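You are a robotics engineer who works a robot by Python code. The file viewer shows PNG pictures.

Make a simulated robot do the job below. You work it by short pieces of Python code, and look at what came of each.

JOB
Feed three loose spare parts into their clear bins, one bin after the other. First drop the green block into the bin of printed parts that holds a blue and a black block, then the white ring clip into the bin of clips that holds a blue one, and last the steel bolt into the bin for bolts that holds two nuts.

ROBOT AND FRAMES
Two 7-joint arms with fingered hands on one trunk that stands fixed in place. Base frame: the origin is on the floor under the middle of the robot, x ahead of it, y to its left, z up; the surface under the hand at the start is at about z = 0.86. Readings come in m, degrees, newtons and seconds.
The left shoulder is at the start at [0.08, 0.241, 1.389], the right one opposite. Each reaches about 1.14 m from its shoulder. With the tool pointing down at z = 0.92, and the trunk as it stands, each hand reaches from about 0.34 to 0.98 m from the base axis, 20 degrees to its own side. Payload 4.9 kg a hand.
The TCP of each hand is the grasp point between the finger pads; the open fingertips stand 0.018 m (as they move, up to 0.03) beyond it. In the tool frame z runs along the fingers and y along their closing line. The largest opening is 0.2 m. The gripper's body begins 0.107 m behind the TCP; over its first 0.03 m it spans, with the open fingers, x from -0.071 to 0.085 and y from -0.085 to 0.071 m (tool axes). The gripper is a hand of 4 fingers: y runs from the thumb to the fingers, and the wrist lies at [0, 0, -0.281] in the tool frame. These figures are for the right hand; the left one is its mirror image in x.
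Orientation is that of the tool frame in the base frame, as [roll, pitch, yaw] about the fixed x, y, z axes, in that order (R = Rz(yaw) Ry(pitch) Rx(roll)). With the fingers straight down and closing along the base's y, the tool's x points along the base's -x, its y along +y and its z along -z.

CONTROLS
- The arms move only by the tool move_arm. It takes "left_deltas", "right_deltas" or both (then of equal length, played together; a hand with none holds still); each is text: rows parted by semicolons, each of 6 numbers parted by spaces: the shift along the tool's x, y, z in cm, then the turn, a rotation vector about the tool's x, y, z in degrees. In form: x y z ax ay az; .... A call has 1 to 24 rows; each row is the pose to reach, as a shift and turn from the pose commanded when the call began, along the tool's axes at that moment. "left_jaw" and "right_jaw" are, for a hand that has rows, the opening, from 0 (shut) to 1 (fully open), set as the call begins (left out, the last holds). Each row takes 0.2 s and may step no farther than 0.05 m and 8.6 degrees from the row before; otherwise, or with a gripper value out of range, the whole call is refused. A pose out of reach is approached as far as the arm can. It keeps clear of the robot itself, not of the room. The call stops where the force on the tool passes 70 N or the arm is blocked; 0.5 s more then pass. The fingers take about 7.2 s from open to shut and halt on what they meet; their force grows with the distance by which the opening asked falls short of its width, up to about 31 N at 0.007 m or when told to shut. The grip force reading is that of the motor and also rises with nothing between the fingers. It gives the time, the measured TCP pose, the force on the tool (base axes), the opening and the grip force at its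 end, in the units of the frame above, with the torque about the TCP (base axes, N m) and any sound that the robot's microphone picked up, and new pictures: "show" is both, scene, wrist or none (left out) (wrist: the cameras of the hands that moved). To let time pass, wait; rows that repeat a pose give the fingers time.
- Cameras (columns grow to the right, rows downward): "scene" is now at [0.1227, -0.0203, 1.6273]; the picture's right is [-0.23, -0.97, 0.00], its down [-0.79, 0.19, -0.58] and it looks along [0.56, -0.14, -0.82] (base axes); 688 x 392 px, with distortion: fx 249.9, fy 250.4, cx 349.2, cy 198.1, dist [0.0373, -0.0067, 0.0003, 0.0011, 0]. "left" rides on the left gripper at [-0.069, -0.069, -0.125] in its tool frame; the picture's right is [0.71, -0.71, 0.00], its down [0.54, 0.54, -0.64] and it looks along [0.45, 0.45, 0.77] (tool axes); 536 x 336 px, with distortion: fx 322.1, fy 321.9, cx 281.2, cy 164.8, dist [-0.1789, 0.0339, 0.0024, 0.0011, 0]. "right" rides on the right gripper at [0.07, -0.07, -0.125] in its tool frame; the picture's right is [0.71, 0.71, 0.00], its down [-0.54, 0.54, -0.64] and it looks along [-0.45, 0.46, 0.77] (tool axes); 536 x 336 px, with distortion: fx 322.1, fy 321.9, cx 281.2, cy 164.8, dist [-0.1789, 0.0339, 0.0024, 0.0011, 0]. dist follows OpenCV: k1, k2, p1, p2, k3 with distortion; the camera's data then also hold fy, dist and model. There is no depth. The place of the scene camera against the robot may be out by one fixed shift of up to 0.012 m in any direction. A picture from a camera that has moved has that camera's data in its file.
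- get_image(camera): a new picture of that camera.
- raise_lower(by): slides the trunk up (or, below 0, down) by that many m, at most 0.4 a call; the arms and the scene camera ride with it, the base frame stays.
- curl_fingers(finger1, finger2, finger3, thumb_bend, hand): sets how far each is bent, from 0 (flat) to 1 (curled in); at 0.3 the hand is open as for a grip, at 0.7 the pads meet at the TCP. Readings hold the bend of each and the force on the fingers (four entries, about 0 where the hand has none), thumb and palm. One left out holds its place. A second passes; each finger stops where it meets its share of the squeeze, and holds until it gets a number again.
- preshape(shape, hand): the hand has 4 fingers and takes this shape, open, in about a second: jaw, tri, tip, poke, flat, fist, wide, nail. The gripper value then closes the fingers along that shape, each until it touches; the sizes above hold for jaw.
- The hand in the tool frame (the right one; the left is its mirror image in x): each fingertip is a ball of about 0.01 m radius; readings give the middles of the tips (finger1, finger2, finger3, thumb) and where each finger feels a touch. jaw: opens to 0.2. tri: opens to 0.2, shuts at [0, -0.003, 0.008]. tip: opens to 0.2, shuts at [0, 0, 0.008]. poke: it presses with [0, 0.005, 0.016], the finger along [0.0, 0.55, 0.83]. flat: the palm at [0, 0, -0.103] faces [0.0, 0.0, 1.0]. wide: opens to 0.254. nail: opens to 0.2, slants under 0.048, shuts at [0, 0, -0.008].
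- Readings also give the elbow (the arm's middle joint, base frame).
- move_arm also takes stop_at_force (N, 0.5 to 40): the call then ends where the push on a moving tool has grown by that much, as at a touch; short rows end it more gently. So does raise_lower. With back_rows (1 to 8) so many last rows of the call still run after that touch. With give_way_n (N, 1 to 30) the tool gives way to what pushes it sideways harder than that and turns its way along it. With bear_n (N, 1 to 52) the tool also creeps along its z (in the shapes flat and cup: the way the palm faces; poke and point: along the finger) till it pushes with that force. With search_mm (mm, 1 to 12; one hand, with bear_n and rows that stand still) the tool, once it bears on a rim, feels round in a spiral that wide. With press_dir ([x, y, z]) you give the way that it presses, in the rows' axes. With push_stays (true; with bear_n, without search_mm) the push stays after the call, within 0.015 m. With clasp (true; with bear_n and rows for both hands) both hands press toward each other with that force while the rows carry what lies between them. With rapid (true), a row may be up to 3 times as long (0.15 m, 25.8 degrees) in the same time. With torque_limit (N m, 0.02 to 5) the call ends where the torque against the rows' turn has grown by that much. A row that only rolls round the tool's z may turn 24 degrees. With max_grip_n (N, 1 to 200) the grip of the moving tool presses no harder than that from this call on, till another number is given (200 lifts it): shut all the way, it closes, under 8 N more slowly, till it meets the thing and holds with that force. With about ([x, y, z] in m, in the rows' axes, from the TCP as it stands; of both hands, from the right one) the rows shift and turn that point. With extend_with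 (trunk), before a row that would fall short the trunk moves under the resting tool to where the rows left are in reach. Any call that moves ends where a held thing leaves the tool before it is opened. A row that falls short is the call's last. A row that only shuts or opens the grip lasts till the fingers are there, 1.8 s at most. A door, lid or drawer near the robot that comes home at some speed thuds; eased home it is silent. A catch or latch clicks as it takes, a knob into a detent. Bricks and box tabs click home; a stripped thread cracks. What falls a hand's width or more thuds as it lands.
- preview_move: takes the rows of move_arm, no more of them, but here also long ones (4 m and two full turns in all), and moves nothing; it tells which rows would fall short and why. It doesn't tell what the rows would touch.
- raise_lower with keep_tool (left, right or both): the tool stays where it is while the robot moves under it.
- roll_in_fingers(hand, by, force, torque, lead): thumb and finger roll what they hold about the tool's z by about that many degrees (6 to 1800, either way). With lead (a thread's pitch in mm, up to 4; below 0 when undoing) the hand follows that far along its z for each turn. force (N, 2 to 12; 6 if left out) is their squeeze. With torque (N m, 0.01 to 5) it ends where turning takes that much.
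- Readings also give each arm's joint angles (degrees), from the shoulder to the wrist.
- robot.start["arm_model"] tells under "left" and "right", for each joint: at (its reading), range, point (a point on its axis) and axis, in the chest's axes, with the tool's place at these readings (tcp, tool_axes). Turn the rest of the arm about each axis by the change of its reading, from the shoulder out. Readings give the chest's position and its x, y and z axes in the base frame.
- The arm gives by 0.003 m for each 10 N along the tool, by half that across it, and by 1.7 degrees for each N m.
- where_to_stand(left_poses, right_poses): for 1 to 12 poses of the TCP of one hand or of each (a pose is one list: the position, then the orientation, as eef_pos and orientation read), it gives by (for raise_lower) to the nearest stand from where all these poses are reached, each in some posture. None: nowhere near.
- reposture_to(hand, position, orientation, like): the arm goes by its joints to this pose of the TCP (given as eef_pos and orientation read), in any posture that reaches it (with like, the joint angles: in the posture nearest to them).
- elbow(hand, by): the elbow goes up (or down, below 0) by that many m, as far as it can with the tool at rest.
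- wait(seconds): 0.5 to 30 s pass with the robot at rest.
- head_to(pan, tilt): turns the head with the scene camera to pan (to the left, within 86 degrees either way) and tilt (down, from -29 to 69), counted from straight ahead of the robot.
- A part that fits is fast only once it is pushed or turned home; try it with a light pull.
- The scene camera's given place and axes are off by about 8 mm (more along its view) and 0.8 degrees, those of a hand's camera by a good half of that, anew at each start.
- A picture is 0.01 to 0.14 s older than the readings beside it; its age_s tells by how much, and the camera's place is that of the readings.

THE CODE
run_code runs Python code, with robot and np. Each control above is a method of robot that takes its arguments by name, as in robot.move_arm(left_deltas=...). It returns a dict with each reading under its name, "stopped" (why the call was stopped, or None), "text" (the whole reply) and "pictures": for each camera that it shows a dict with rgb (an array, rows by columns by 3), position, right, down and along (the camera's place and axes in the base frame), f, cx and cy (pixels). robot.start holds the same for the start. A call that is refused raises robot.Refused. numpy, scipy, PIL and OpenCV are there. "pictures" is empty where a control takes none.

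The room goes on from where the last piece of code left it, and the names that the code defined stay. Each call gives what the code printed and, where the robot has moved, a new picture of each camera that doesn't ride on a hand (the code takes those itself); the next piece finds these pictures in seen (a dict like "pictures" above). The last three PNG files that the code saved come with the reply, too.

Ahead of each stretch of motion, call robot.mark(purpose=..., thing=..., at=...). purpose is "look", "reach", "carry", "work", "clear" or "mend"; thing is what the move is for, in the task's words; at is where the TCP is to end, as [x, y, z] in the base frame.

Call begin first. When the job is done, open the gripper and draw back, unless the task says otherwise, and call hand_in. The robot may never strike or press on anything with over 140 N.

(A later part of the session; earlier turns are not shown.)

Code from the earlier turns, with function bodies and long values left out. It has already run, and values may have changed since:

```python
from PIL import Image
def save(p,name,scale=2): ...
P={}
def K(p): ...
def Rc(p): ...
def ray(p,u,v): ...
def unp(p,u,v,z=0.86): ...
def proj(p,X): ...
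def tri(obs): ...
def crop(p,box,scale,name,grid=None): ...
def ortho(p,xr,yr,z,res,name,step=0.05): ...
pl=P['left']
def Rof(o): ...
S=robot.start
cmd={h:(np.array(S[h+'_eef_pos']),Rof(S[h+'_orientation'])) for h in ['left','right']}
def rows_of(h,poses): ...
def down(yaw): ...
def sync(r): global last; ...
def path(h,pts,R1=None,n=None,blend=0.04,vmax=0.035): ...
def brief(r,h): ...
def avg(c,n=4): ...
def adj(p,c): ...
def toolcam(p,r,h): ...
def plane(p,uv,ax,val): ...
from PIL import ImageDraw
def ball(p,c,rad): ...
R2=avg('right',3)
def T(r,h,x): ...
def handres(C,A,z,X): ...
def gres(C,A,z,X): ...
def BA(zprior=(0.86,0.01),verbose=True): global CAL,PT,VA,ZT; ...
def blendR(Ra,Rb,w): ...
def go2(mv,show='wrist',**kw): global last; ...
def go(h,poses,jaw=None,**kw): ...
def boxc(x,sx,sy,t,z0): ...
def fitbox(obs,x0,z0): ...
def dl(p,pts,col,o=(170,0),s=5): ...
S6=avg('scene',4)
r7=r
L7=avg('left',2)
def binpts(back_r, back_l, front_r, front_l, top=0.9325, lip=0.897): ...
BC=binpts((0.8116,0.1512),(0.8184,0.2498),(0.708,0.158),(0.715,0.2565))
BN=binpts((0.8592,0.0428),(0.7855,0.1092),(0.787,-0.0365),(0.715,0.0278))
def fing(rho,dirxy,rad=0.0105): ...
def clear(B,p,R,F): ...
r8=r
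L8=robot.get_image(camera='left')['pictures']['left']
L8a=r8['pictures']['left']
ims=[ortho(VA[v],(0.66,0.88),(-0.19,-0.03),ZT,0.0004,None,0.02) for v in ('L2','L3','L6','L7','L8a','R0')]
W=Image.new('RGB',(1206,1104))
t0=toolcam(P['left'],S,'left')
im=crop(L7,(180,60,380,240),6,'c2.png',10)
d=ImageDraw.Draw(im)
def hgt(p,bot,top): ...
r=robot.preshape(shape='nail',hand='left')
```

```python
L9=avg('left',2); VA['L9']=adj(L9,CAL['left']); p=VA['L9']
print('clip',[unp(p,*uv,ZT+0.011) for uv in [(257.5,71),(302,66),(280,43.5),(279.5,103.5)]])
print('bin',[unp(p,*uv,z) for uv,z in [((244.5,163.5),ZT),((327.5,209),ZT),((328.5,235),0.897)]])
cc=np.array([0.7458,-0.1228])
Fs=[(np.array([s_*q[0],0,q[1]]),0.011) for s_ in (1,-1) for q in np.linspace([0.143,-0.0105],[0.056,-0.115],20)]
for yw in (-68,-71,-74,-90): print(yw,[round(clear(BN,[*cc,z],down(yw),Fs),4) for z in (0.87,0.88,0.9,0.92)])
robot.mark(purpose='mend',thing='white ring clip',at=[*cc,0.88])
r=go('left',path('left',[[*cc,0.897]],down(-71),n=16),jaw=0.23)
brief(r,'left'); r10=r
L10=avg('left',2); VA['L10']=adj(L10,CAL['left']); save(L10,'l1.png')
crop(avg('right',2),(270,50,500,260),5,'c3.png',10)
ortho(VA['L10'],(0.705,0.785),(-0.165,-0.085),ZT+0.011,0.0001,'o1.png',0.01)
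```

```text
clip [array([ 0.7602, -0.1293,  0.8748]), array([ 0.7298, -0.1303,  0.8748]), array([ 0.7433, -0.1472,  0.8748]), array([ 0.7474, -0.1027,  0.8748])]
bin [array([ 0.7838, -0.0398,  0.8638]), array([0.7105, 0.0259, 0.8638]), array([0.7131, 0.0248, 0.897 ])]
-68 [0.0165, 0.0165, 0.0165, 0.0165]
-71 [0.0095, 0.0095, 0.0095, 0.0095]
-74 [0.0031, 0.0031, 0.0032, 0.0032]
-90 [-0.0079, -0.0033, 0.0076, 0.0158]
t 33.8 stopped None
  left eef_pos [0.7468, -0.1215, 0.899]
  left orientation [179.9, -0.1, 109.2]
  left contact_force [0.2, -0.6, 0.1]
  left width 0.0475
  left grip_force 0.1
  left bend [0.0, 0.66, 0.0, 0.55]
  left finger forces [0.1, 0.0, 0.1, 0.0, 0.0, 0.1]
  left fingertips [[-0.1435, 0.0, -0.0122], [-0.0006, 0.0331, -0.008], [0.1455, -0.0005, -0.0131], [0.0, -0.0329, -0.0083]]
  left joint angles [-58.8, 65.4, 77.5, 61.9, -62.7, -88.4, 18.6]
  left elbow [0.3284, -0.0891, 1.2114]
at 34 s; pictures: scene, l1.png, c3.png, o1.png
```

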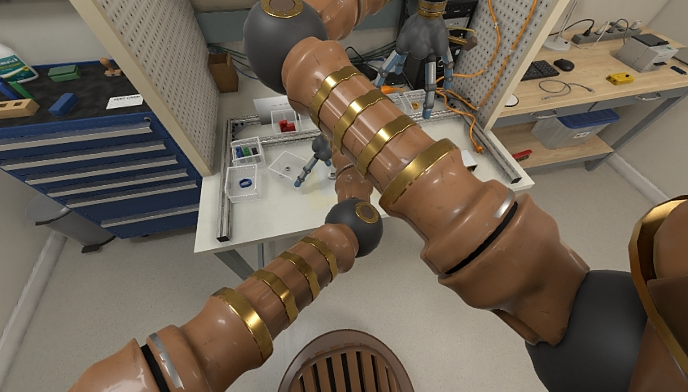

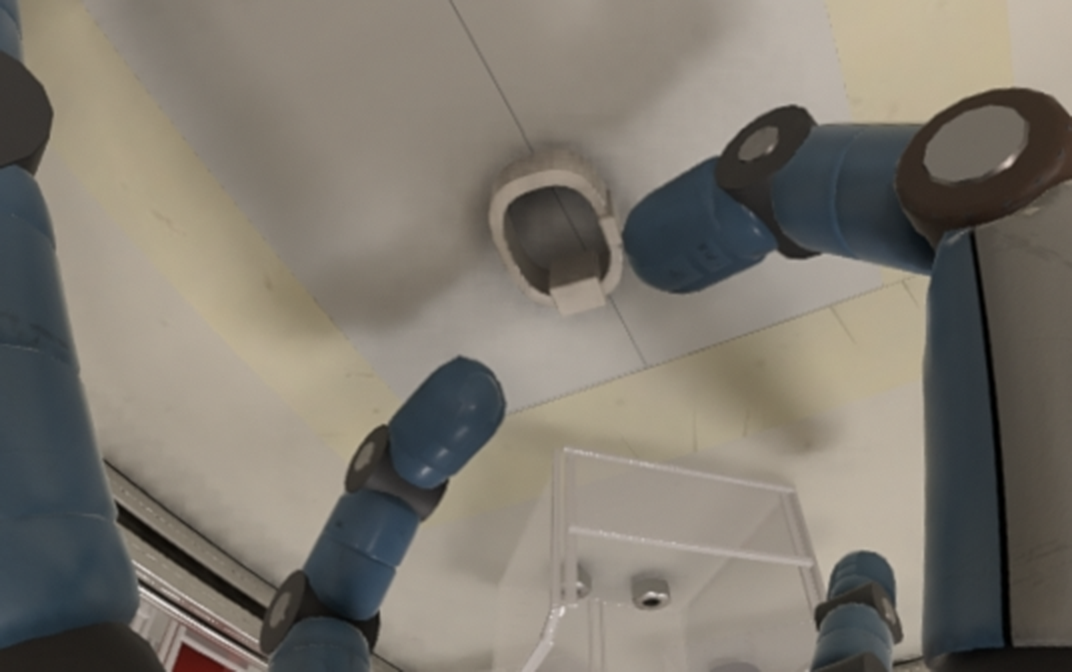

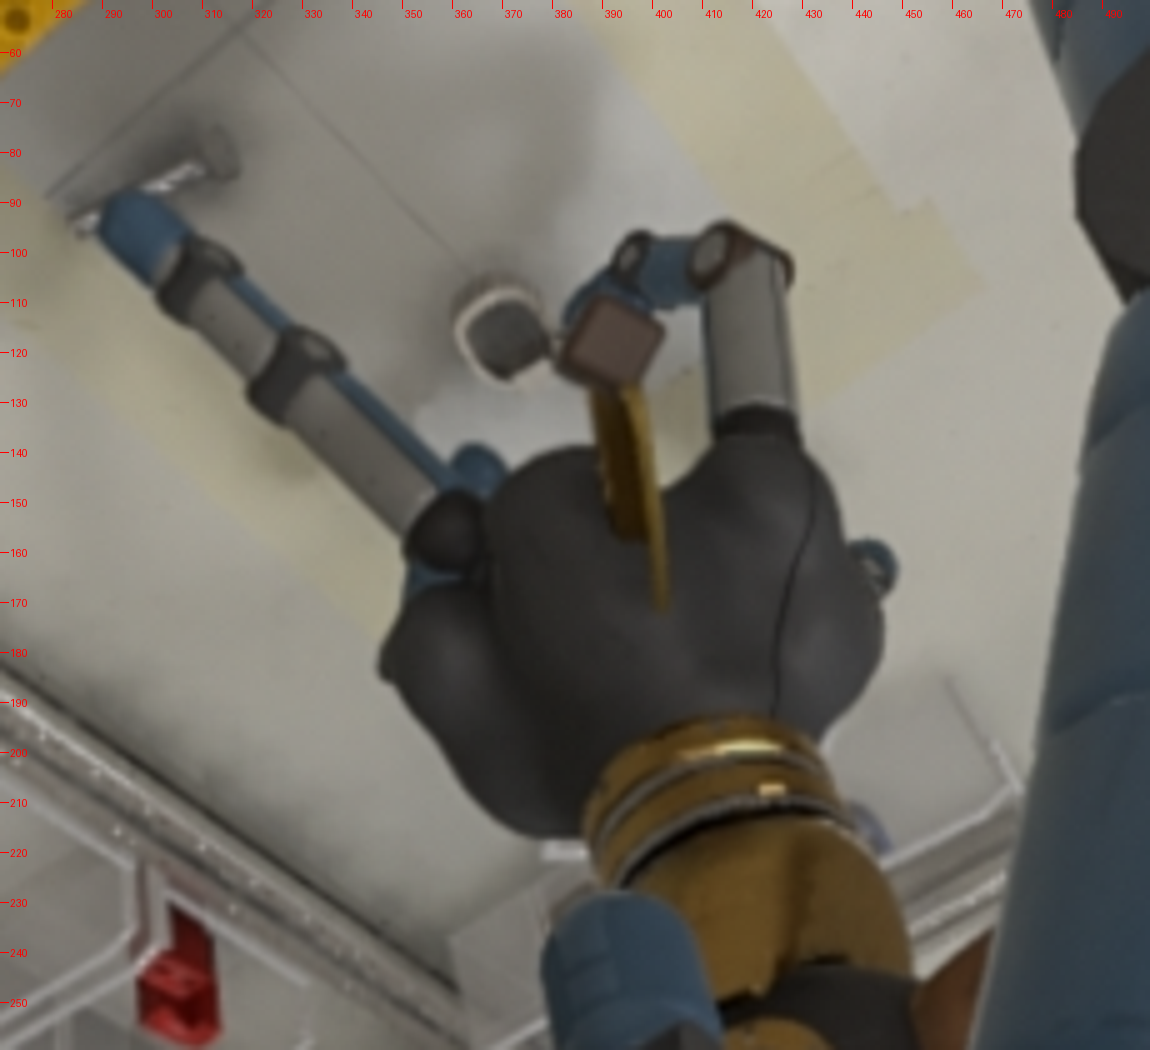

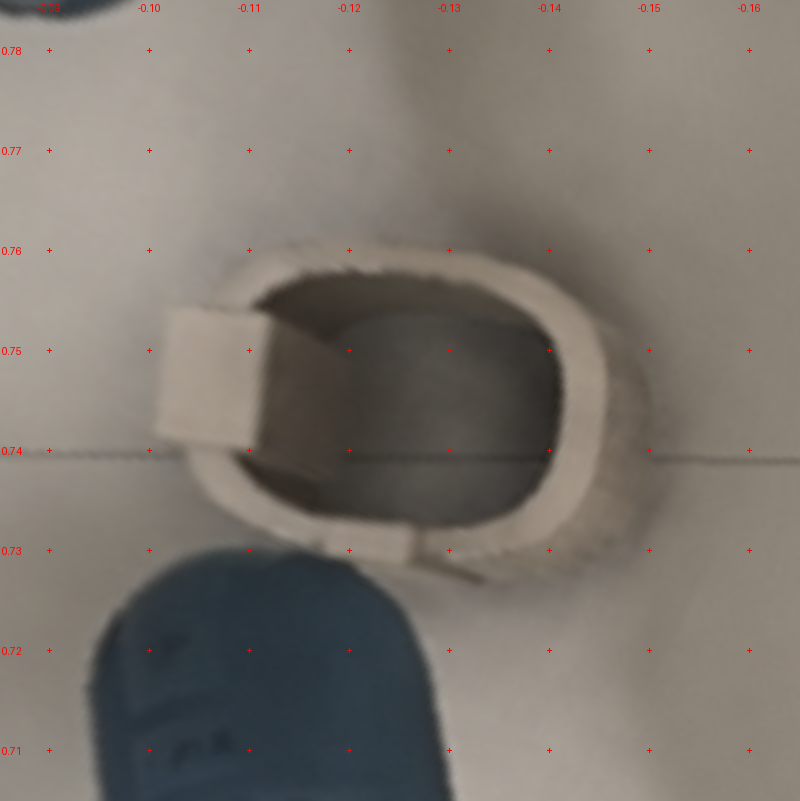

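```python
crop(R2,(270,62,330,106),20,'c1.png',5)
p=VA['R2']
bt=unp(p,284,94.3,ZT+0.0045); bh=unp(p,316,79.8,ZT+0.007); print(bt,bh,np.linalg.norm(bt-bh),np.degrees(np.arctan2(*(bt-bh)[1::-1])))
R10=avg('right',2); q=adj(R10,CAL['right'])
print('finger1 tip',T(r10,'left',r10['left_fingertips'][0]),proj(q,T(r10,'left',r10['left_fingertips'][0])),proj(p,T(r10,'left',r10['left_fingertips'][0])))
print('bin corner',unp(VA['L10'],398.5,245,ZT),unp(VA['L10'],407,281,0.897))
Fs=[(np.array([s_*q[0],0,q[1]]),0.0102) for s_ in (1,-1) for q in np.linspace([0.1445,-0.0125],[0.056,-0.115],40)]
u=(bt-bh)/np.linalg.norm(bt-bh)
def bclear(c,R):
    m=1
    for x,rd in Fs:
        w=np.array(c)+R.apply(x)-bh; a=w@u; rr=np.linalg.norm(w-a*u)
        for a0,a1,R_ in ((0,0.008,0.0078),(0,np.linalg.norm(bt-bh),0.0045)):
            m=min(m,np.hypot(max(a0-a,a-a1,0),max(rr-R_,0))-rd)
    return m
for c in ([0.7455,-0.124],[0.746,-0.127],[0.7465,-0.129]):
    for yw in (-66,-69,-71,-73,-75): print(c,yw,'bolt %.4f bin %.4f'%(bclear([*c,0.866],down(yw)),clear(BN,[*c,0.866],down(yw),Fs)))
```

```text
[ 0.8232 -0.2565  0.8683] [ 0.7693 -0.2403  0.8708] 0.05630406098659293 -16.679233423446757
finger1 tip [ 0.794  -0.257   0.9109] [[297.9402  94.281 ]] [[298.2675  94.9226]]
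bin corner [0.7103 0.0302 0.8638] [0.712  0.0299 0.897 ]
[0.7455, -0.124] -66 bolt -0.0041 bin 0.0228
[0.7455, -0.124] -69 bolt -0.0014 bin 0.0155
[0.7455, -0.124] -71 bolt 0.0009 bin 0.0107
[0.7455, -0.124] -73 bolt 0.0031 bin 0.0063
[0.7455, -0.124] -75 bolt 0.0046 bin 0.0021
[0.746, -0.127] -66 bolt -0.0025 bin 0.0242
[0.746, -0.127] -69 bolt 0.0008 bin 0.0171
[0.746, -0.127] -71 bolt 0.0032 bin 0.0125
[0.746, -0.127] -73 bolt 0.0053 bin 0.0082
[0.746, -0.127] -75 bolt 0.0068 bin 0.0039
[0.7465, -0.129] -66 bolt -0.0013 bin 0.0252
[0.7465, -0.129] -69 bolt 0.0023 bin 0.0181
[0.7465, -0.129] -71 bolt 0.0046 bin 0.0137
[0.7465, -0.129] -73 bolt 0.0068 bin 0.0094
[0.7465, -0.129] -75 bolt 0.0083 bin 0.0051
at 34 s; pictures: c1.png
```

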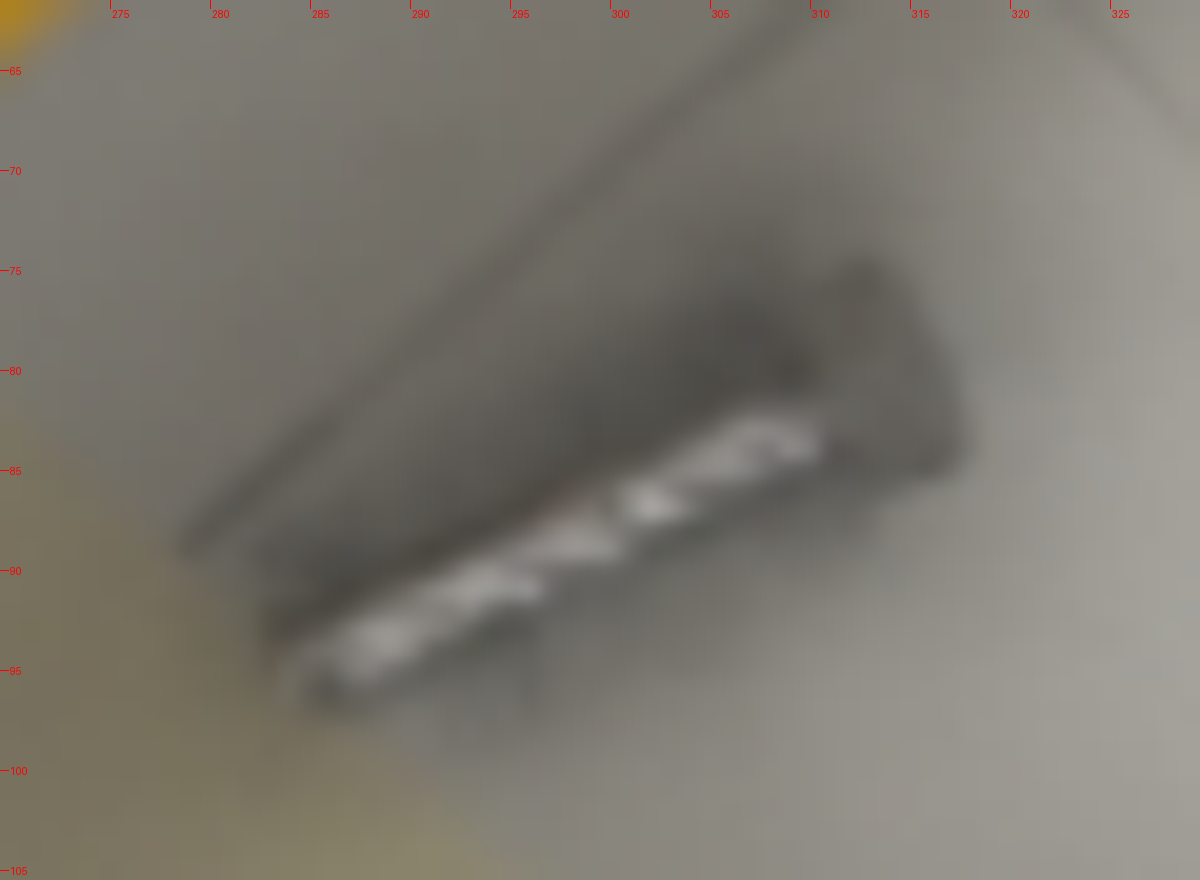

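```python
robot.mark(purpose='mend',thing='white ring clip',at=[0.7455,-0.1258,0.866])
r=go('left',path('left',[[0.7453,-0.1262,0.885],[0.7453,-0.1262,0.869]],down(-73),n=5,blend=0.008),show='none')
print(r['left_eef_pos'],r['left_orientation'],r['left_contact_force'],r['left_finger forces'],r['stopped'])
r=go('left',[cmd['left']]*4,bear_n=3)
print(r['text']); save(r['pictures']['left'],'l1.png')
crop(avg('right',2),(270,40,500,250),5,'c3.png',10)
```

```text
[0.7459, -0.1272, 0.8699] [-179.9, 0.1, 106.8] [0.2, 0.1, -0.2] [0.1, 0.0, 0.1, 0.0, 0.0, 0.0] None
time: 36.3
left_eef_pos: [0.744, -0.1269, 0.8645]
left_orientation: [-179.8, 0.2, 106.9]
left_contact_force: [-0.4, 0.1, 0.3]
left_mean force: [0.11, -0.07, 0.0]
left_moment: [0.02, -0.01, 0.02]
left_width: 0.0475
left_grip_force: 0.0
left_shape: nail
left_bend: [0.0, 0.66, 0.0, 0.55]
left_finger forces: [0.1, 0.1, 0.1, 0.1, 0.0, 0.0]
left_fingertips: [[-0.1435, 0.0, -0.0122], [-0.0006, 0.0331, -0.008], [0.1455, -0.0005, -0.0131], [0.0, -0.0329, -0.0083]]
left_joint angles: [-57.9, 64.3, 78.8, 58.5, -62.3, -85.3, 17.8]
left_elbow: [0.3308, -0.0834, 1.2017]
right_eef_pos: [0.7287, -0.3615, 1.2104]
right_orientation: [179.9, -0.1, 179.9]
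right_contact_force: [0.3, 0.3, -0.5]
right_mean force: [-0.11, -0.14, -0.08]
right_moment: [-0.04, 0.03, 0.01]
right_width: 0.1998
right_grip_force: 0.1
right_shape: jaw
right_bend: [0.3, 0.3, 0.3, 0.3]
right_finger forces: [0.0, 0.1, 0.0, 0.0, 0.0, 0.1]
right_fingertips: [[0.1094, 0.0005, 0.0084], [0.0001, 0.1087, 0.0079], [-0.1089, -0.0002, 0.008], [-0.0001, -0.1111, 0.0078]]
right_joint angles: [-33.6, 99.3, 86.2, 91.2, 80.8, 93.4, 31.9]
right_elbow: [0.4704, -0.0308, 1.4625]
left joints allow a turn about the tool's z of: [200.0, -150.0]
trunk travel left (down, up): [-0.407, 0.433]
chest position: [0.0068, -0.0026, 1.3882]
chest axes: [[1.0, 0.0, -0.0053], [0.0, 1.0, 0.0014], [0.0053, -0.0014, 1.0]]
head pan, tilt: [-13.4, 54.3]
at 36 s; pictures: scene, l1.png, c3.png
```

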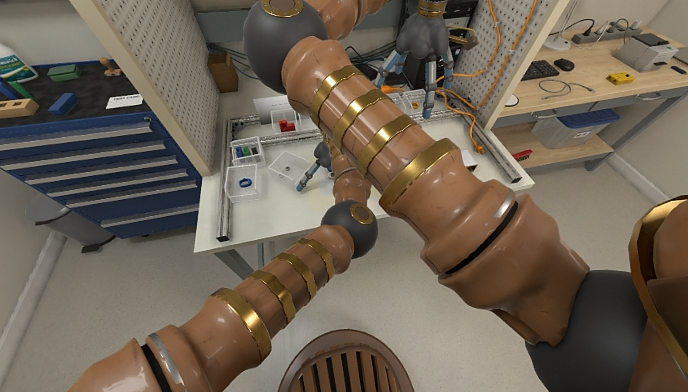

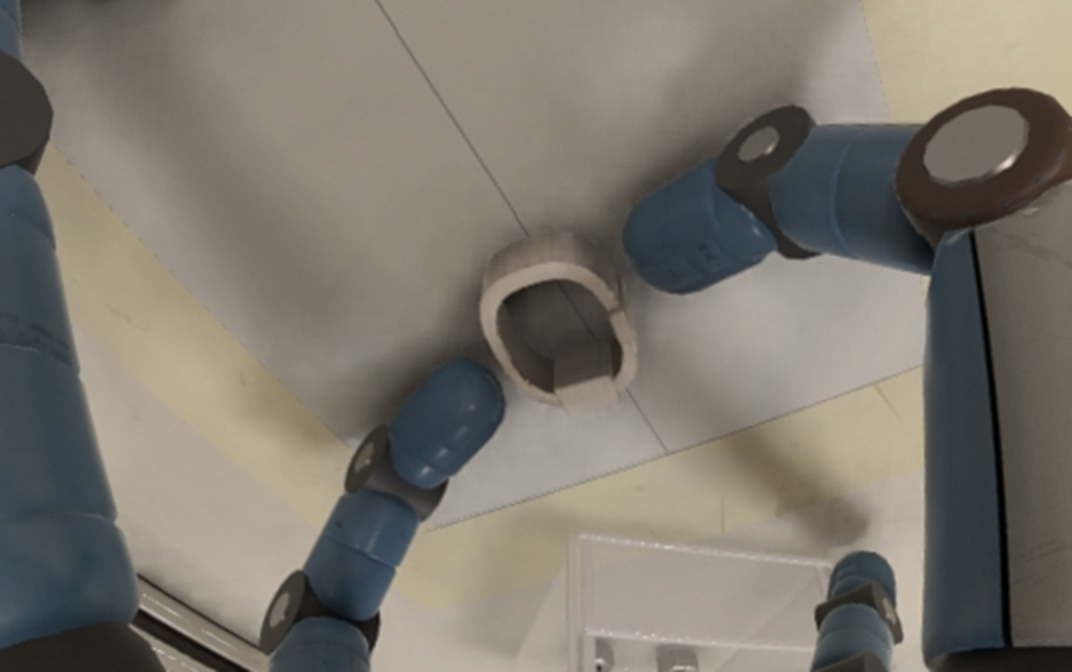

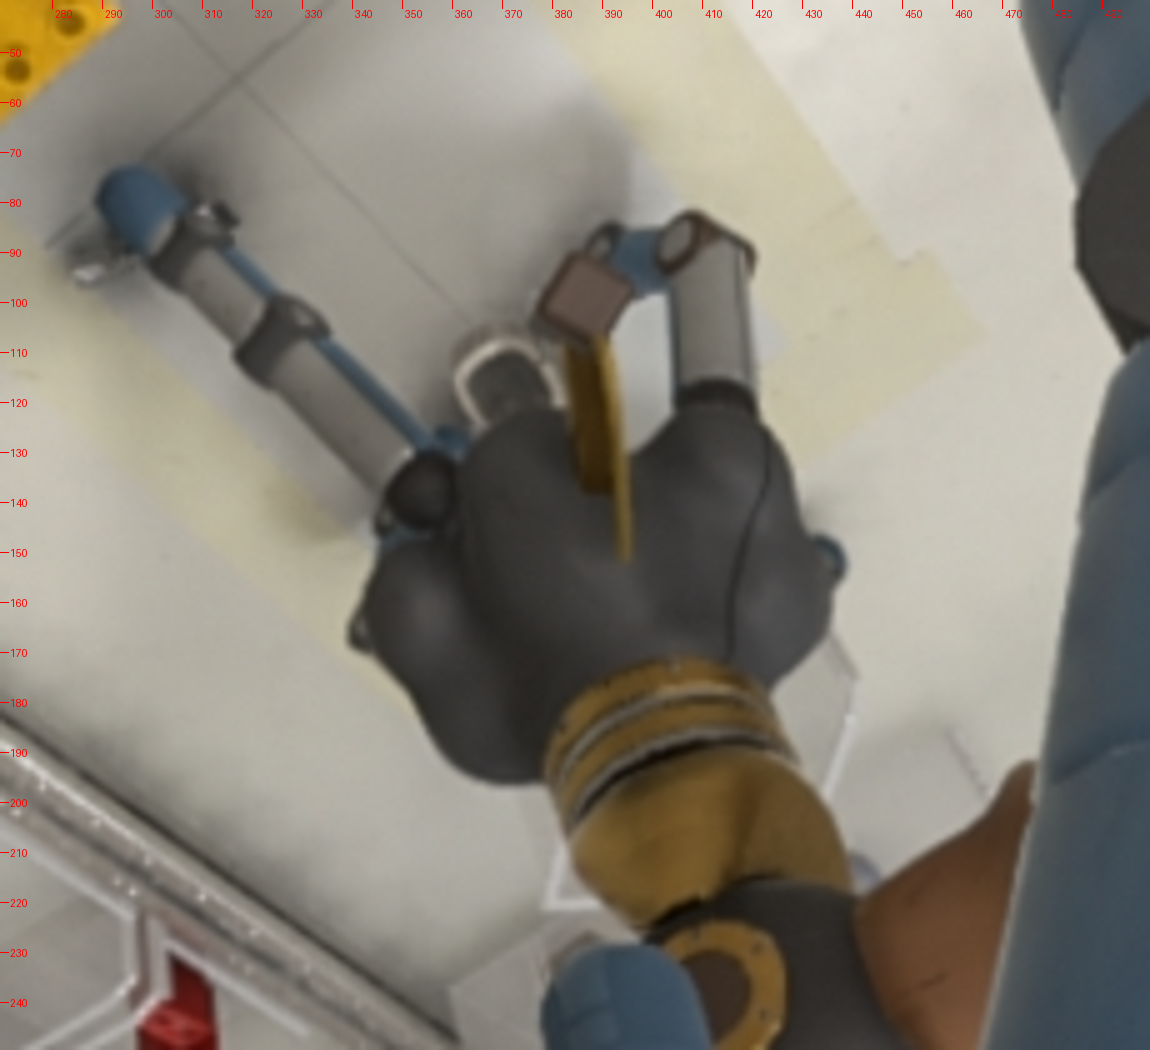

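```python
r=go('left',[cmd['left']]*5,bear_n=3,show='none')
print(r['left_eef_pos'],r['left_contact_force'],r.get('left_mean force'),r['left_moment'],r['left_finger forces'],r['left_fingertips'],r['stopped'])
ff=r['left_finger forces']
if ff[1]+ff[4]>1.2 and ff[0]<0.4 and ff[2]<0.4:
    r=go('left',[cmd['left']]*8,jaw=0,max_grip_n=5,bear_n=3)
    print(r['text']); save(r['pictures']['left'],'l1.png')
```

```text
[0.7452, -0.1262, 0.8605] [-1.2, 0.1, 4.5] [0.08, -0.08, 1.06] [0.0, 0.05, -0.01] [0.0, 1.5, 0.0, 0.0, 2.8, 0.0] [[-0.1435, 0.0, -0.0122], [-0.0001, 0.0326, -0.0091], [0.1455, -0.0005, -0.0131], [-0.001, -0.0332, -0.0079]] None
time: 40.3
left_eef_pos: [0.7458, -0.1265, 0.8631]
left_orientation: [-179.9, 0.2, 106.9]
left_contact_force: [-0.2, 0.1, 4.4]
left_mean force: [0.02, -0.04, 4.4]
left_moment: [0.09, 0.04, -0.06]
left_width: 0.0294
left_grip_force: 5.0
left_shape: nail
left_bend: [0.12, 0.71, 0.14, 0.59]
left_finger forces: [2.2, 3.6, 2.6, 0.0, 3.6, 0.0]
left_fingertips: [[-0.1349, 0.0007, -0.0039], [0.0008, 0.0233, -0.0073], [0.1345, -0.0004, -0.0044], [-0.0001, -0.0248, -0.0082]]
left_touch: [[-0.134, 0.0002, 0.0041], [0.0013, 0.0154, -0.0079], [0.1344, -0.0003, 0.0038], [-0.0007, -0.0161, -0.0079]]
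left_joint angles: [-57.9, 64.1, 78.7, 58.6, -62.1, -85.3, 17.7]
left_elbow: [0.3291, -0.0799, 1.2001]
right_eef_pos: [0.7285, -0.3615, 1.2105]
right_orientation: [179.9, -0.1, 180.0]
right_contact_force: [-0.8, 0.1, -0.6]
right_mean force: [0.16, -0.09, 0.23]
right_moment: [-0.02, -0.02, -0.03]
right_width: 0.1998
right_grip_force: 0.1
right_shape: jaw
right_bend: [0.3, 0.3, 0.3, 0.3]
right_finger forces: [0.0, 0.0, 0.1, 0.0, 0.0, 0.0]
right_fingertips: [[0.1094, 0.0005, 0.0084], [0.0001, 0.1087, 0.0079], [-0.1089, -0.0002, 0.008], [-0.0001, -0.1111, 0.0078]]
right_joint angles: [-33.6, 99.2, 86.3, 91.1, 80.8, 93.4, 32.0]
right_elbow: [0.4695, -0.0292, 1.4613]
left joints allow a turn about the tool's z of: [200.0, -150.0]
trunk travel left (down, up): [-0.407, 0.433]
chest position: [0.0065, -0.0017, 1.3867]
chest axes: [[1.0, 0.0, -0.0049], [0.0, 1.0, 0.0013], [0.0049, -0.0013, 1.0]]
head pan, tilt: [-13.4, 54.3]
at 40 s; pictures: scene, l1.png
```

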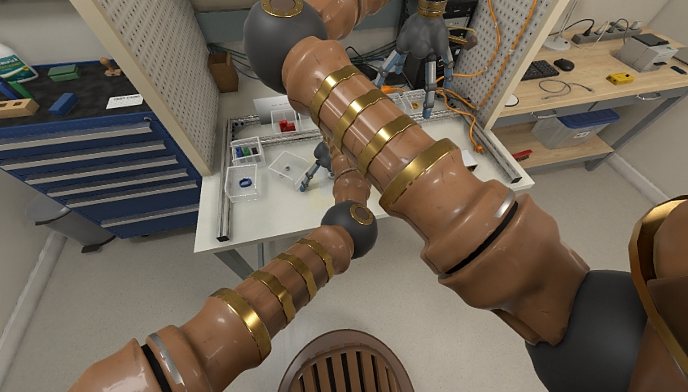

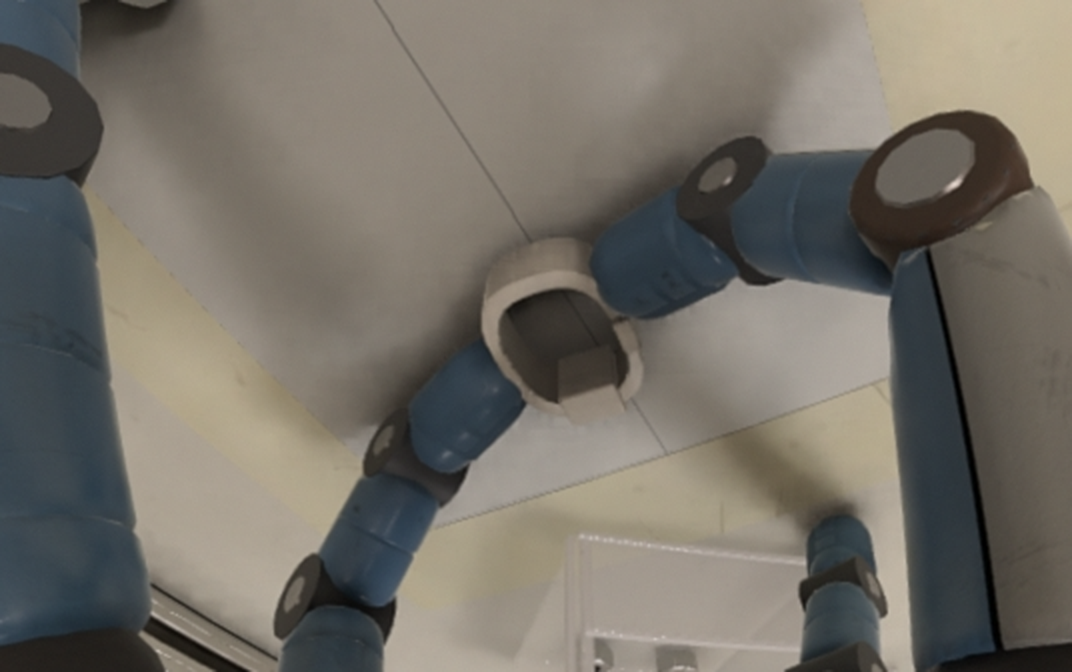

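```python
R11=robot.get_image(camera='right')['pictures']['right']
crop(R11,(270,50,400,150),9,'c3.png',10)
print(T(r,'left',r['left_fingertips'][0]),T(r,'left',r['left_fingertips'][2]))
```

```text
[ 0.7857 -0.2554  0.8675] [0.7063 0.0021 0.867 ]
at 40 s; pictures: c3.png
```

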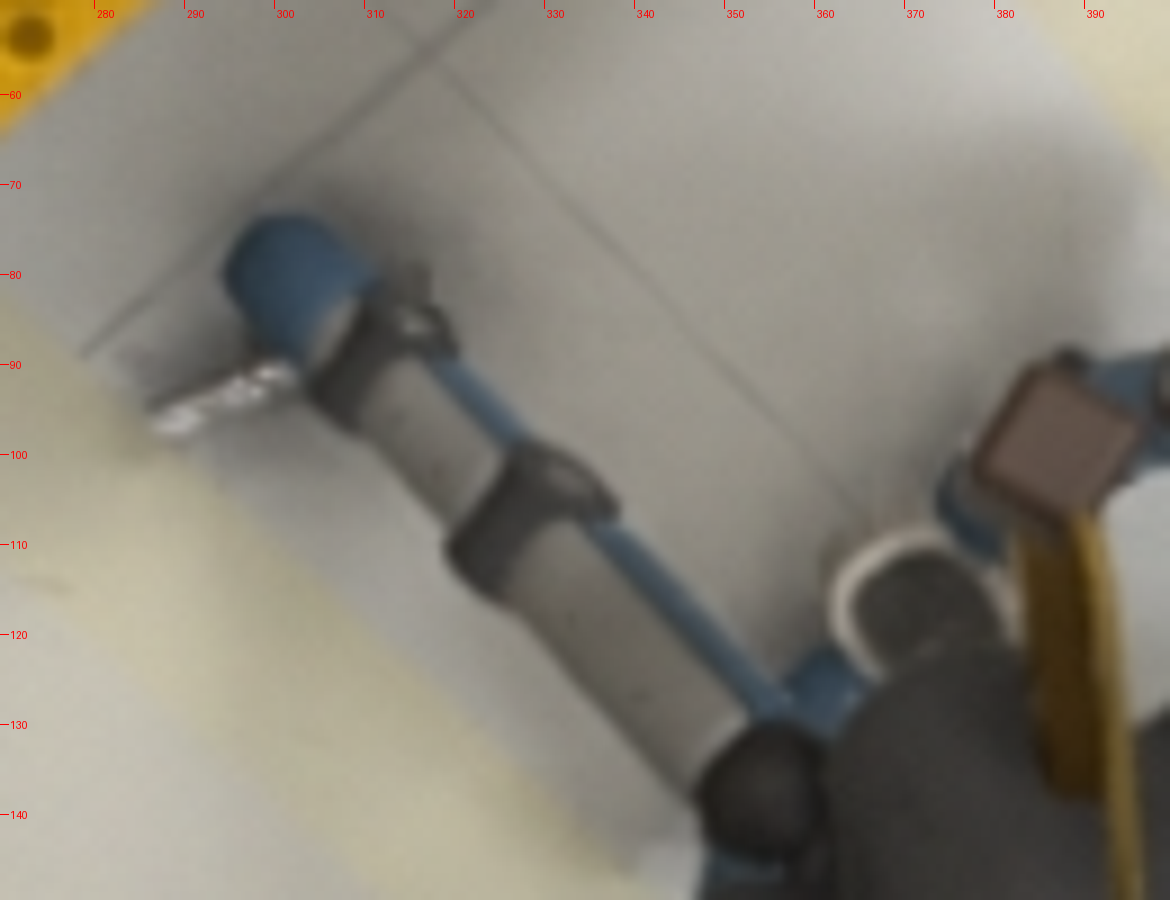

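```python
def liftcarry(h,lift,pts,R1,n,blend=0.03):
    keep=cmd[h]; p0,R0=keep
    A=[(p0+np.array(d),R0) for d in lift]
    W=[A[-1][0]]+[np.array(p,float) for p in pts]; D=[W[0]]
    for i in range(1,len(W)-1):
        a,b,c=W[i-1],W[i],W[i+1]; la=np.linalg.norm(a-b); lc=np.linalg.norm(c-b)
        s=b+(a-b)/la*min(blend,la/2); e=b+(c-b)/lc*min(blend,lc/2)
        D+=[(1-t)**2*s+2*t*(1-t)*b+t*t*e for t in np.linspace(0,1,15)]
    D.append(W[-1]); D=np.array(D); L=np.r_[0,np.cumsum(np.linalg.norm(np.diff(D,axis=0),axis=1))]
    t=np.arange(1,n+1)/n; v0=0.012*n/L[-1]; s=(3*t**2-2*t**3+v0*t*(1-t)**2)*L[-1]
    for k in s:
        w=np.clip((k-L[1])/(L[-2]-L[1]),0,1)
        A.append((np.array([np.interp(k,L,D[:,j]) for j in range(3)]),blendR(R0,R1,w)))
    return A
pc=liftcarry('left',[(0,-0.0005,0.008),(0,-0.0015,0.016),(0,-0.003,0.025)],[[0.7458,-0.13,0.985],[0.742,0.206,0.98],[0.742,0.206,0.958]],down(-105),18)
print(np.array([p for p,_ in pc]))
pv=robot.preview_move(left_deltas=rows_of('left',pc+[([0.742,0.206,0.9],down(-105))]))['text']; print(pv)
if pv.startswith('every row'):
    robot.mark(purpose='carry',thing='white ring clip',at=[0.742,0.206,0.91])
    r=go('left',pc); brief(r,'left'); r12=r
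    L12=r['pictures']['left']; save(L12,'l1.png')
    save(robot.get_image(camera='right')['pictures']['right'],'r1.png')
```

```text
[[ 0.7458 -0.127   0.8711]
 [ 0.7458 -0.128   0.8791]
 [ 0.7458 -0.1295  0.8881]
 [ 0.7458 -0.1296  0.9027]
 [ 0.7458 -0.1297  0.9221]
 [ 0.7458 -0.1298  0.9455]
 [ 0.7458 -0.1265  0.9718]
 [ 0.7455 -0.1016  0.9845]
 [ 0.7451 -0.07    0.9841]
 [ 0.7447 -0.037   0.9836]
 [ 0.7444 -0.0034  0.9831]
 [ 0.744   0.0302  0.9826]
 [ 0.7436  0.0632  0.9821]
 [ 0.7433  0.0949  0.9817]
 [ 0.7429  0.1245  0.9812]
 [ 0.7426  0.1514  0.9808]
 [ 0.7424  0.1749  0.9805]
 [ 0.7421  0.1943  0.9786]
 [ 0.742   0.2058  0.9706]
 [ 0.742   0.206   0.9613]
 [ 0.742   0.206   0.958 ]]
every row is in reach
left fingertips at the last pose, as now bent (base frame): [[0.706, 0.076, 0.904], [0.764, 0.2, 0.908], [0.776, 0.336, 0.904], [0.718, 0.212, 0.908]]
t 45.0 stopped None
  left eef_pos [0.7394, 0.206, 0.9582]
  left orientation [-179.7, 0.0, 75.3]
  left contact_force [-0.8, 0.1, -0.3]
  left width 0.0294
  left grip_force 5.6
  left bend [0.14, 0.71, 0.22, 0.59]
  left finger forces [0.0, 3.6, 0.0, 0.1, 3.6, 0.0]
  left fingertips [[-0.1308, 0.0001, -0.0007], [0.0008, 0.0233, -0.0073], [0.1209, 0.0006, 0.004], [-0.0001, -0.0248, -0.0082]]
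  left joint angles [-44.8, 59.8, 74.6, 89.2, -58.7, -102.7, -51.3]
  left elbow [0.385, -0.0079, 1.1719]
at 45 s; pictures: scene, l1.png, r1.png
```

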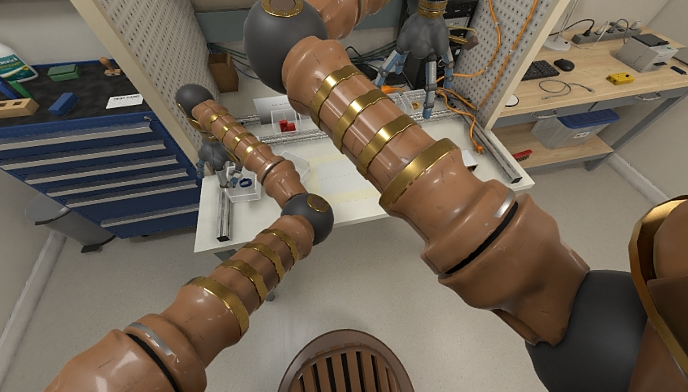

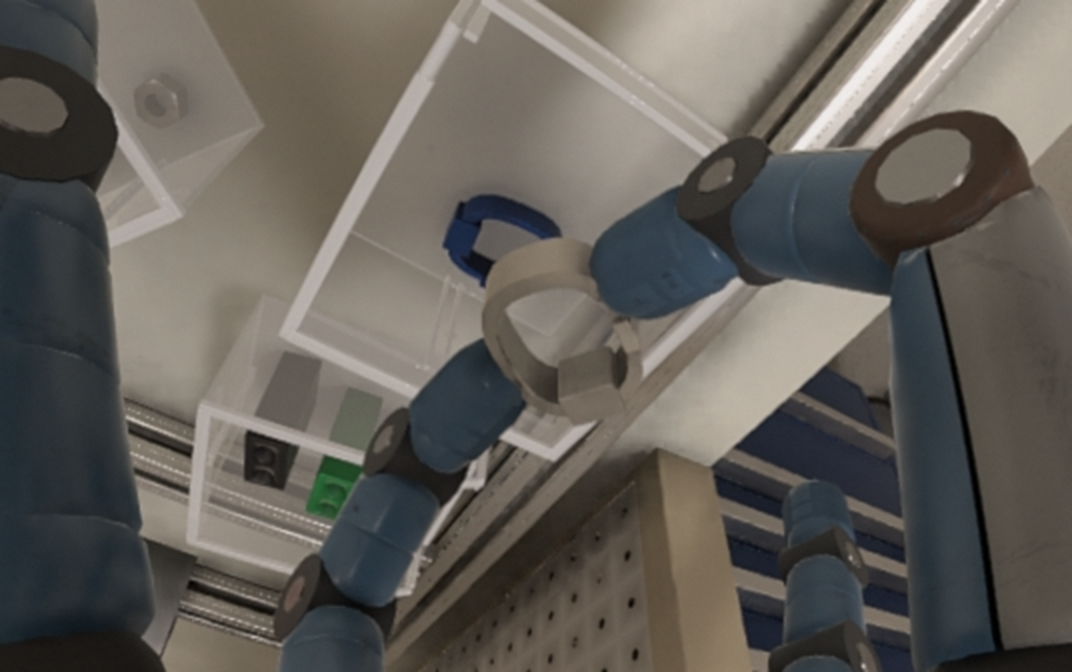

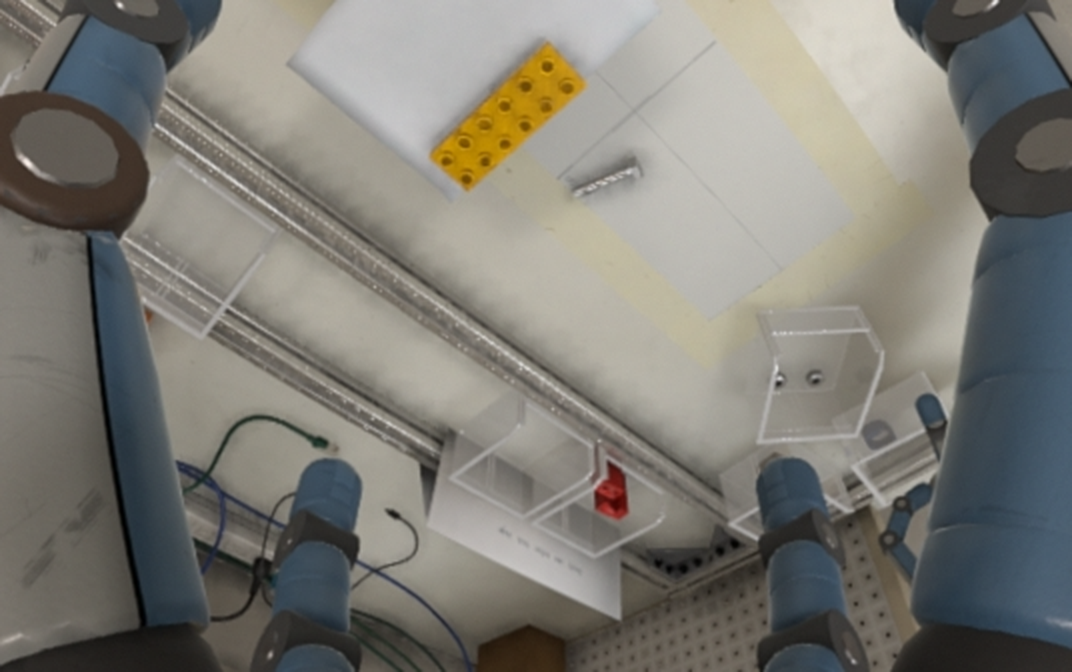

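```python
VA['L12']=adj(L12,CAL['left']); p=VA['L12']; tcal=adj(t0,CAL['left'])
print('corners',unp(p,143.5,166,0.9325),unp(p,277,227,0.9325),'lip',unp(p,245,1,0.897),unp(p,350,72,0.897),'blue',unp(p,240,97,ZT+0.003),unp(p,270,107,ZT+0.003),'nut',unp(p,88,106,0.9313))
print([plane(tcal,uv,0,-0.012) for uv in [(358.5,87),(462,83.5)]],[plane(tcal,uv,0,-0.0107) for uv in [(192,219),(147,299)]])
def nailF(rho):
    out=[]
    for s_,rd in ((1,0.0105),(-1,0.012)):
        J=np.array([[rho,-0.008],[rho+0.029,-0.017],[rho+0.052,-0.052],[0.06,-0.11]])
        out+=[(np.array([0,s_*q[0],q[1]]),rd) for a,b in zip(J,J[1:]) for q in np.linspace(a,b,10)]
    return out
Fs2=Fs+[(np.array([s_*q[0],0,q[1]]),0.0102) for s_ in (1,-1) for q in np.linspace([0.12,0.004],[0.056,-0.115],40)]
for x in (0.740,0.744,0.748): print(x,[(z,round(clear(BC,[x,0.206,z],down(-102),nailF(0.031)+Fs2),4),round(clear(BN,[x,0.206,z],down(-102),Fs2),4)) for z in (0.9,0.905,0.91,0.915)])
```

```text
corners [0.8072 0.1509 0.9325] [0.8147 0.2492 0.9325] lip [0.7012 0.1635 0.897 ] [0.7059 0.2368 0.897 ] blue [0.7705 0.1919 0.8668] [0.7668 0.215  0.8668] nut [0.7822 0.1102 0.9313]
[array([-0.012 , -0.0508, -0.0175]), array([-0.012 , -0.076 , -0.0498])] [array([-0.0107,  0.0526, -0.0144]), array([-0.0107,  0.0807, -0.0492])]
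0.74 [(0.9, -0.0069, 0.0163), (0.905, -0.0044, 0.0162), (0.91, -0.0017, 0.0163), (0.915, 0.001, 0.0163)]
0.744 [(0.9, -0.0103, 0.0133), (0.905, -0.0076, 0.0132), (0.91, -0.0049, 0.0133), (0.915, -0.0021, 0.0133)]
0.748 [(0.9, -0.011, 0.0102), (0.905, -0.0107, 0.0102), (0.91, -0.0083, 0.0102), (0.915, -0.0057, 0.0102)]
at 45 s; pictures: none, as the robot has not moved
```

```python
robot.mark(purpose='carry',thing='white ring clip',at=[0.736,0.2045,0.912])
r=go('left',path('left',[[0.736,0.2045,0.912]],down(-105),n=5),show='none')
print(r['left_eef_pos'],r['left_contact_force'],r['left_finger forces'],r['stopped'])
if not r['stopped'] and np.linalg.norm(r['left_contact_force'])<2.5:
    robot.mark(purpose='clear',thing='white ring clip',at=[0.736,0.2045,0.912])
    r=go('left',[cmd['left']],jaw=0.205)
    print(r['text'])
    save(robot.get_image(camera='left')['pictures']['left'],'l1.png')
print('cabinet',[unp(VA['S1'],*uv,z) for z in (0.8,1.0) for uv in [(0,128),(150,112)]])
```

```text
[0.7357, 0.2054, 0.9122] [-0.1, -0.2, -0.1] [0.1, 3.5, 0.0, 0.1, 3.6, 0.2] None
time: 48.5
left_eef_pos: [0.7357, 0.2052, 0.9124]
left_orientation: [179.9, 0.0, 74.8]
left_contact_force: [0.1, -0.3, 0.2]
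left_mean force: [-0.03, -0.14, -0.07]
left_moment: [-0.05, -0.02, 0.0]
left_width: 0.041
left_grip_force: 0.1
left_shape: nail
left_bend: [0.0, 0.67, 0.0, 0.57]
left_finger forces: [0.0, 0.0, 0.0, 0.0, 0.1, 0.0]
left_fingertips: [[-0.143, 0.0003, -0.0111], [-0.0011, 0.03, -0.008], [0.1456, -0.0003, -0.013], [0.0007, -0.0304, -0.0085]]
left_joint angles: [-46.0, 57.0, 77.5, 87.9, -55.8, -98.9, -50.5]
left_elbow: [0.3726, -0.0035, 1.1551]
right_eef_pos: [0.7293, -0.3595, 1.2098]
right_orientation: [179.9, -0.1, 179.9]
right_contact_force: [-0.2, 1.2, -0.1]
right_mean force: [-0.1, -0.09, -0.07]
right_moment: [0.01, 0.03, 0.03]
right_width: 0.1998
right_grip_force: 0.0
right_shape: jaw
right_bend: [0.3, 0.3, 0.3, 0.3]
right_finger forces: [0.0, 0.0, 0.0, 0.0, 0.0, 0.0]
right_fingertips: [[0.1094, 0.0005, 0.0084], [0.0001, 0.1087, 0.0079], [-0.1089, -0.0002, 0.008], [-0.0001, -0.1111, 0.0078]]
right_joint angles: [-33.6, 99.2, 86.3, 91.2, 80.9, 93.4, 31.9]
right_elbow: [0.4696, -0.0319, 1.4637]
left joints allow a turn about the tool's z of: [140.0, -230.0]
trunk travel left (down, up): [-0.407, 0.433]
chest position: [0.0076, 0.0007, 1.3899]
chest axes: [[1.0, 0.0, -0.0054], [0.0, 1.0, 0.0004], [0.0054, -0.0004, 1.0]]
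head pan, tilt: [-13.4, 54.3]
cabinet [array([1.4256, 1.3055, 0.8   ]), array([1.4171, 0.6835, 0.8   ]), array([1.1078, 0.9807, 1.    ]), array([1.1013, 0.5105, 1.    ])]
at 49 s; pictures: scene, l1.png
```

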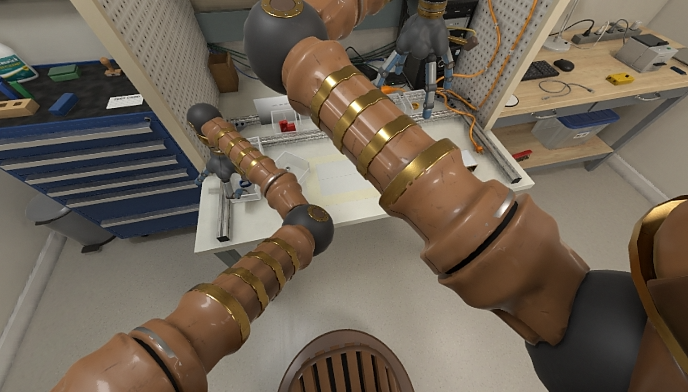

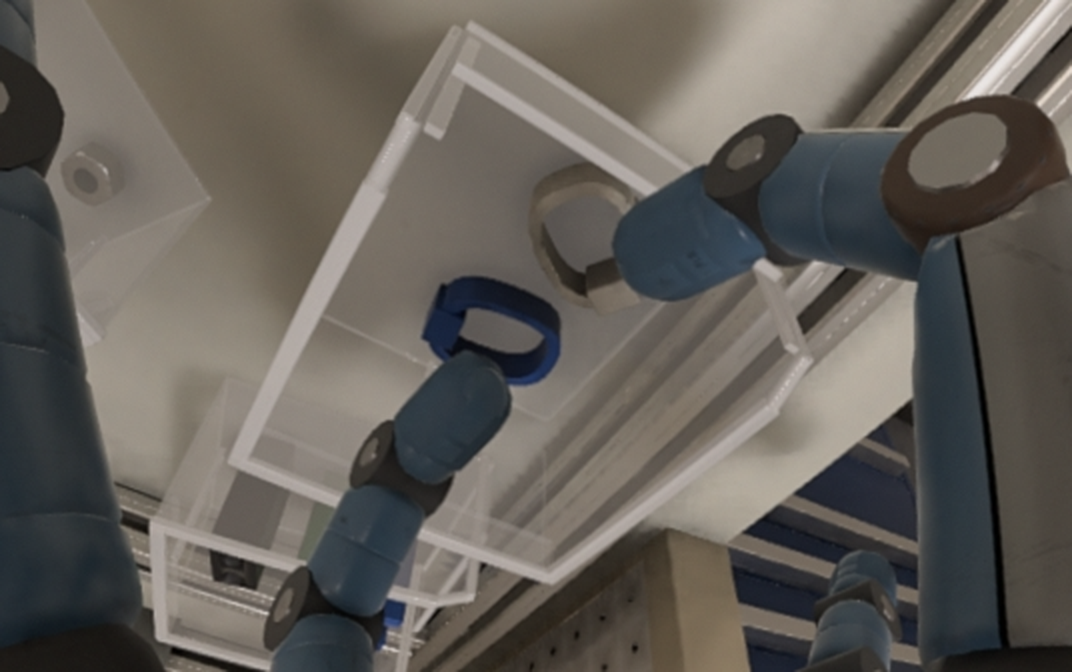

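```python
R13=avg('right',3); VA['R13']=adj(R13,CAL['right'])
ortho(VA['R13'],(0.72,0.92),(-0.38,-0.18),ZT+0.005,0.0002,'o1.png',0.02)
print('left wall',unp(pl,50,115,0),unp(pl,350,300,0))
pL=path('left',[[0.735,0.205,1.0],[0.63,0.57,1.02]],None,n=20,blend=0.05)
pR=path('right',[[0.792,-0.242,0.98],[0.792,-0.242,0.90]],down(-20),n=20,blend=0.06)
print(robot.preview_move(left_deltas=rows_of('left',pL+[pL[-1]]*4),right_deltas=rows_of('right',pR+[([0.792,-0.242,0.861],down(-20)),([0.792,-0.242,0.98],down(-20)),([0.775,0.02,0.98],down(-42)),([0.775,0.02,0.91],down(-42))]))['text'])
```

```text
left wall [1.1342 1.6614 0.    ] [-1.5702  1.7268 -0.    ]
every row is in reach
left fingertips at the last pose, as now bent (base frame): [[0.592, 0.431, 1.031], [0.658, 0.561, 1.028], [0.667, 0.71, 1.034], [0.6, 0.577, 1.028]]
right fingertips at the last pose, as now bent (base frame): [[0.692, 0.095, 0.903], [0.846, 0.103, 0.904], [0.855, -0.051, 0.904], [0.7, -0.06, 0.904]]
at 49 s; pictures: scene, o1.png
```

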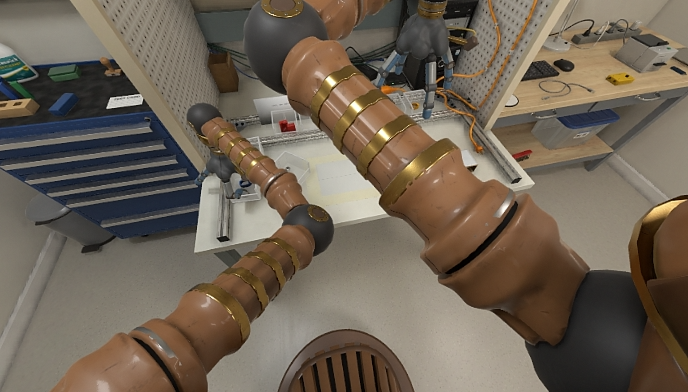

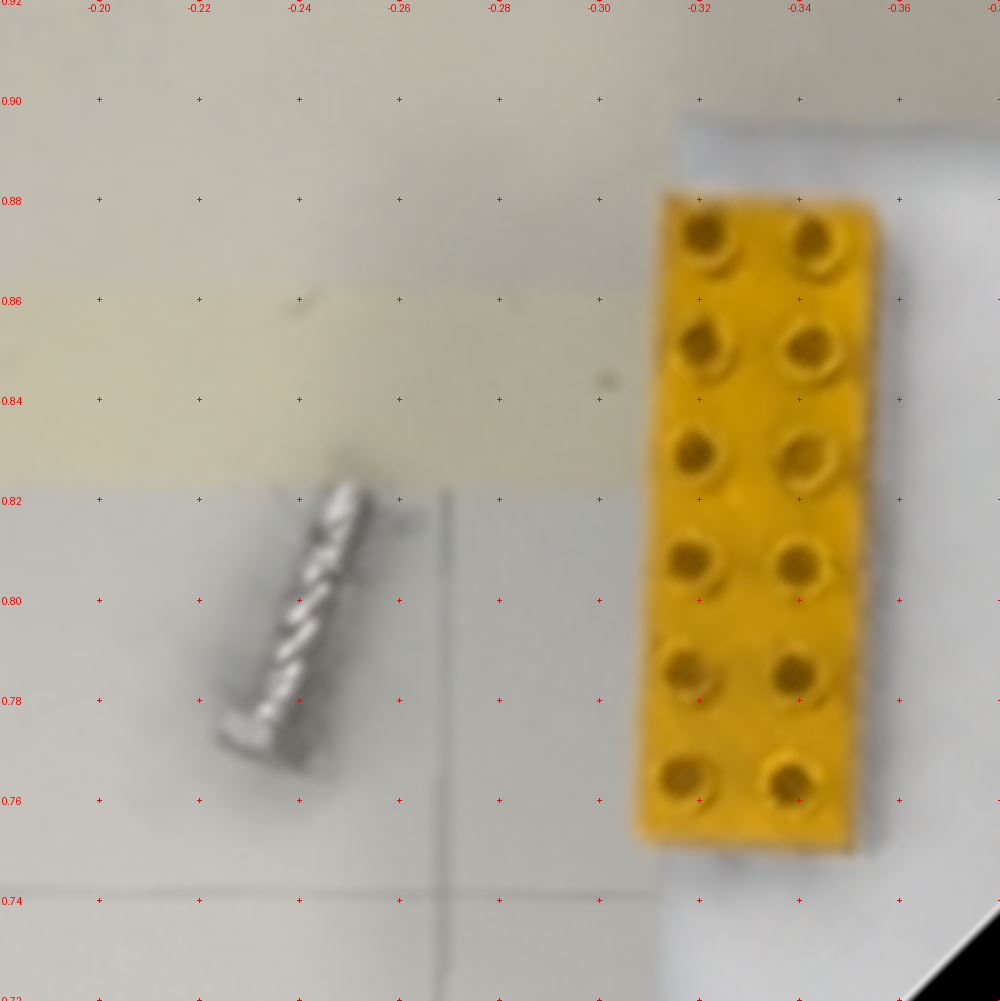

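```python
crop(S6,(440,130,500,190),14,'c1.png',5)
for z in (0.864,0.90,0.95,1.0,1.02):
    print(z,'right',[unp(VA['R13'],*uv,z)[:2] for uv in [(144,32),(226,99),(330,5)]],'scene',[unp(VA['S1'],*uv,z)[:2] for uv in [(468.5,149.5),(477,165)]])
```

```text
0.864 right [array([ 0.894 , -0.4795]), array([ 0.8966, -0.316 ]), array([ 0.6787, -0.3098])] scene [array([ 0.7592, -0.7095]), array([ 0.6713, -0.6988])]
0.9 right [array([ 0.8758, -0.4758]), array([ 0.8783, -0.3248]), array([ 0.6771, -0.319 ])] scene [array([ 0.7289, -0.6769]), array([ 0.6452, -0.6667])]
0.95 right [array([ 0.8507, -0.4706]), array([ 0.8528, -0.337 ]), array([ 0.6748, -0.3319])] scene [array([ 0.6868, -0.6316]), array([ 0.6089, -0.6221])]
1.0 right [array([ 0.8255, -0.4654]), array([ 0.8273, -0.3492]), array([ 0.6725, -0.3447])] scene [array([ 0.6447, -0.5863]), array([ 0.5726, -0.5776])]
1.02 right [array([ 0.8154, -0.4633]), array([ 0.8172, -0.354 ]), array([ 0.6716, -0.3499])] scene [array([ 0.6278, -0.5682]), array([ 0.5581, -0.5597])]
at 49 s; pictures: c1.png
```

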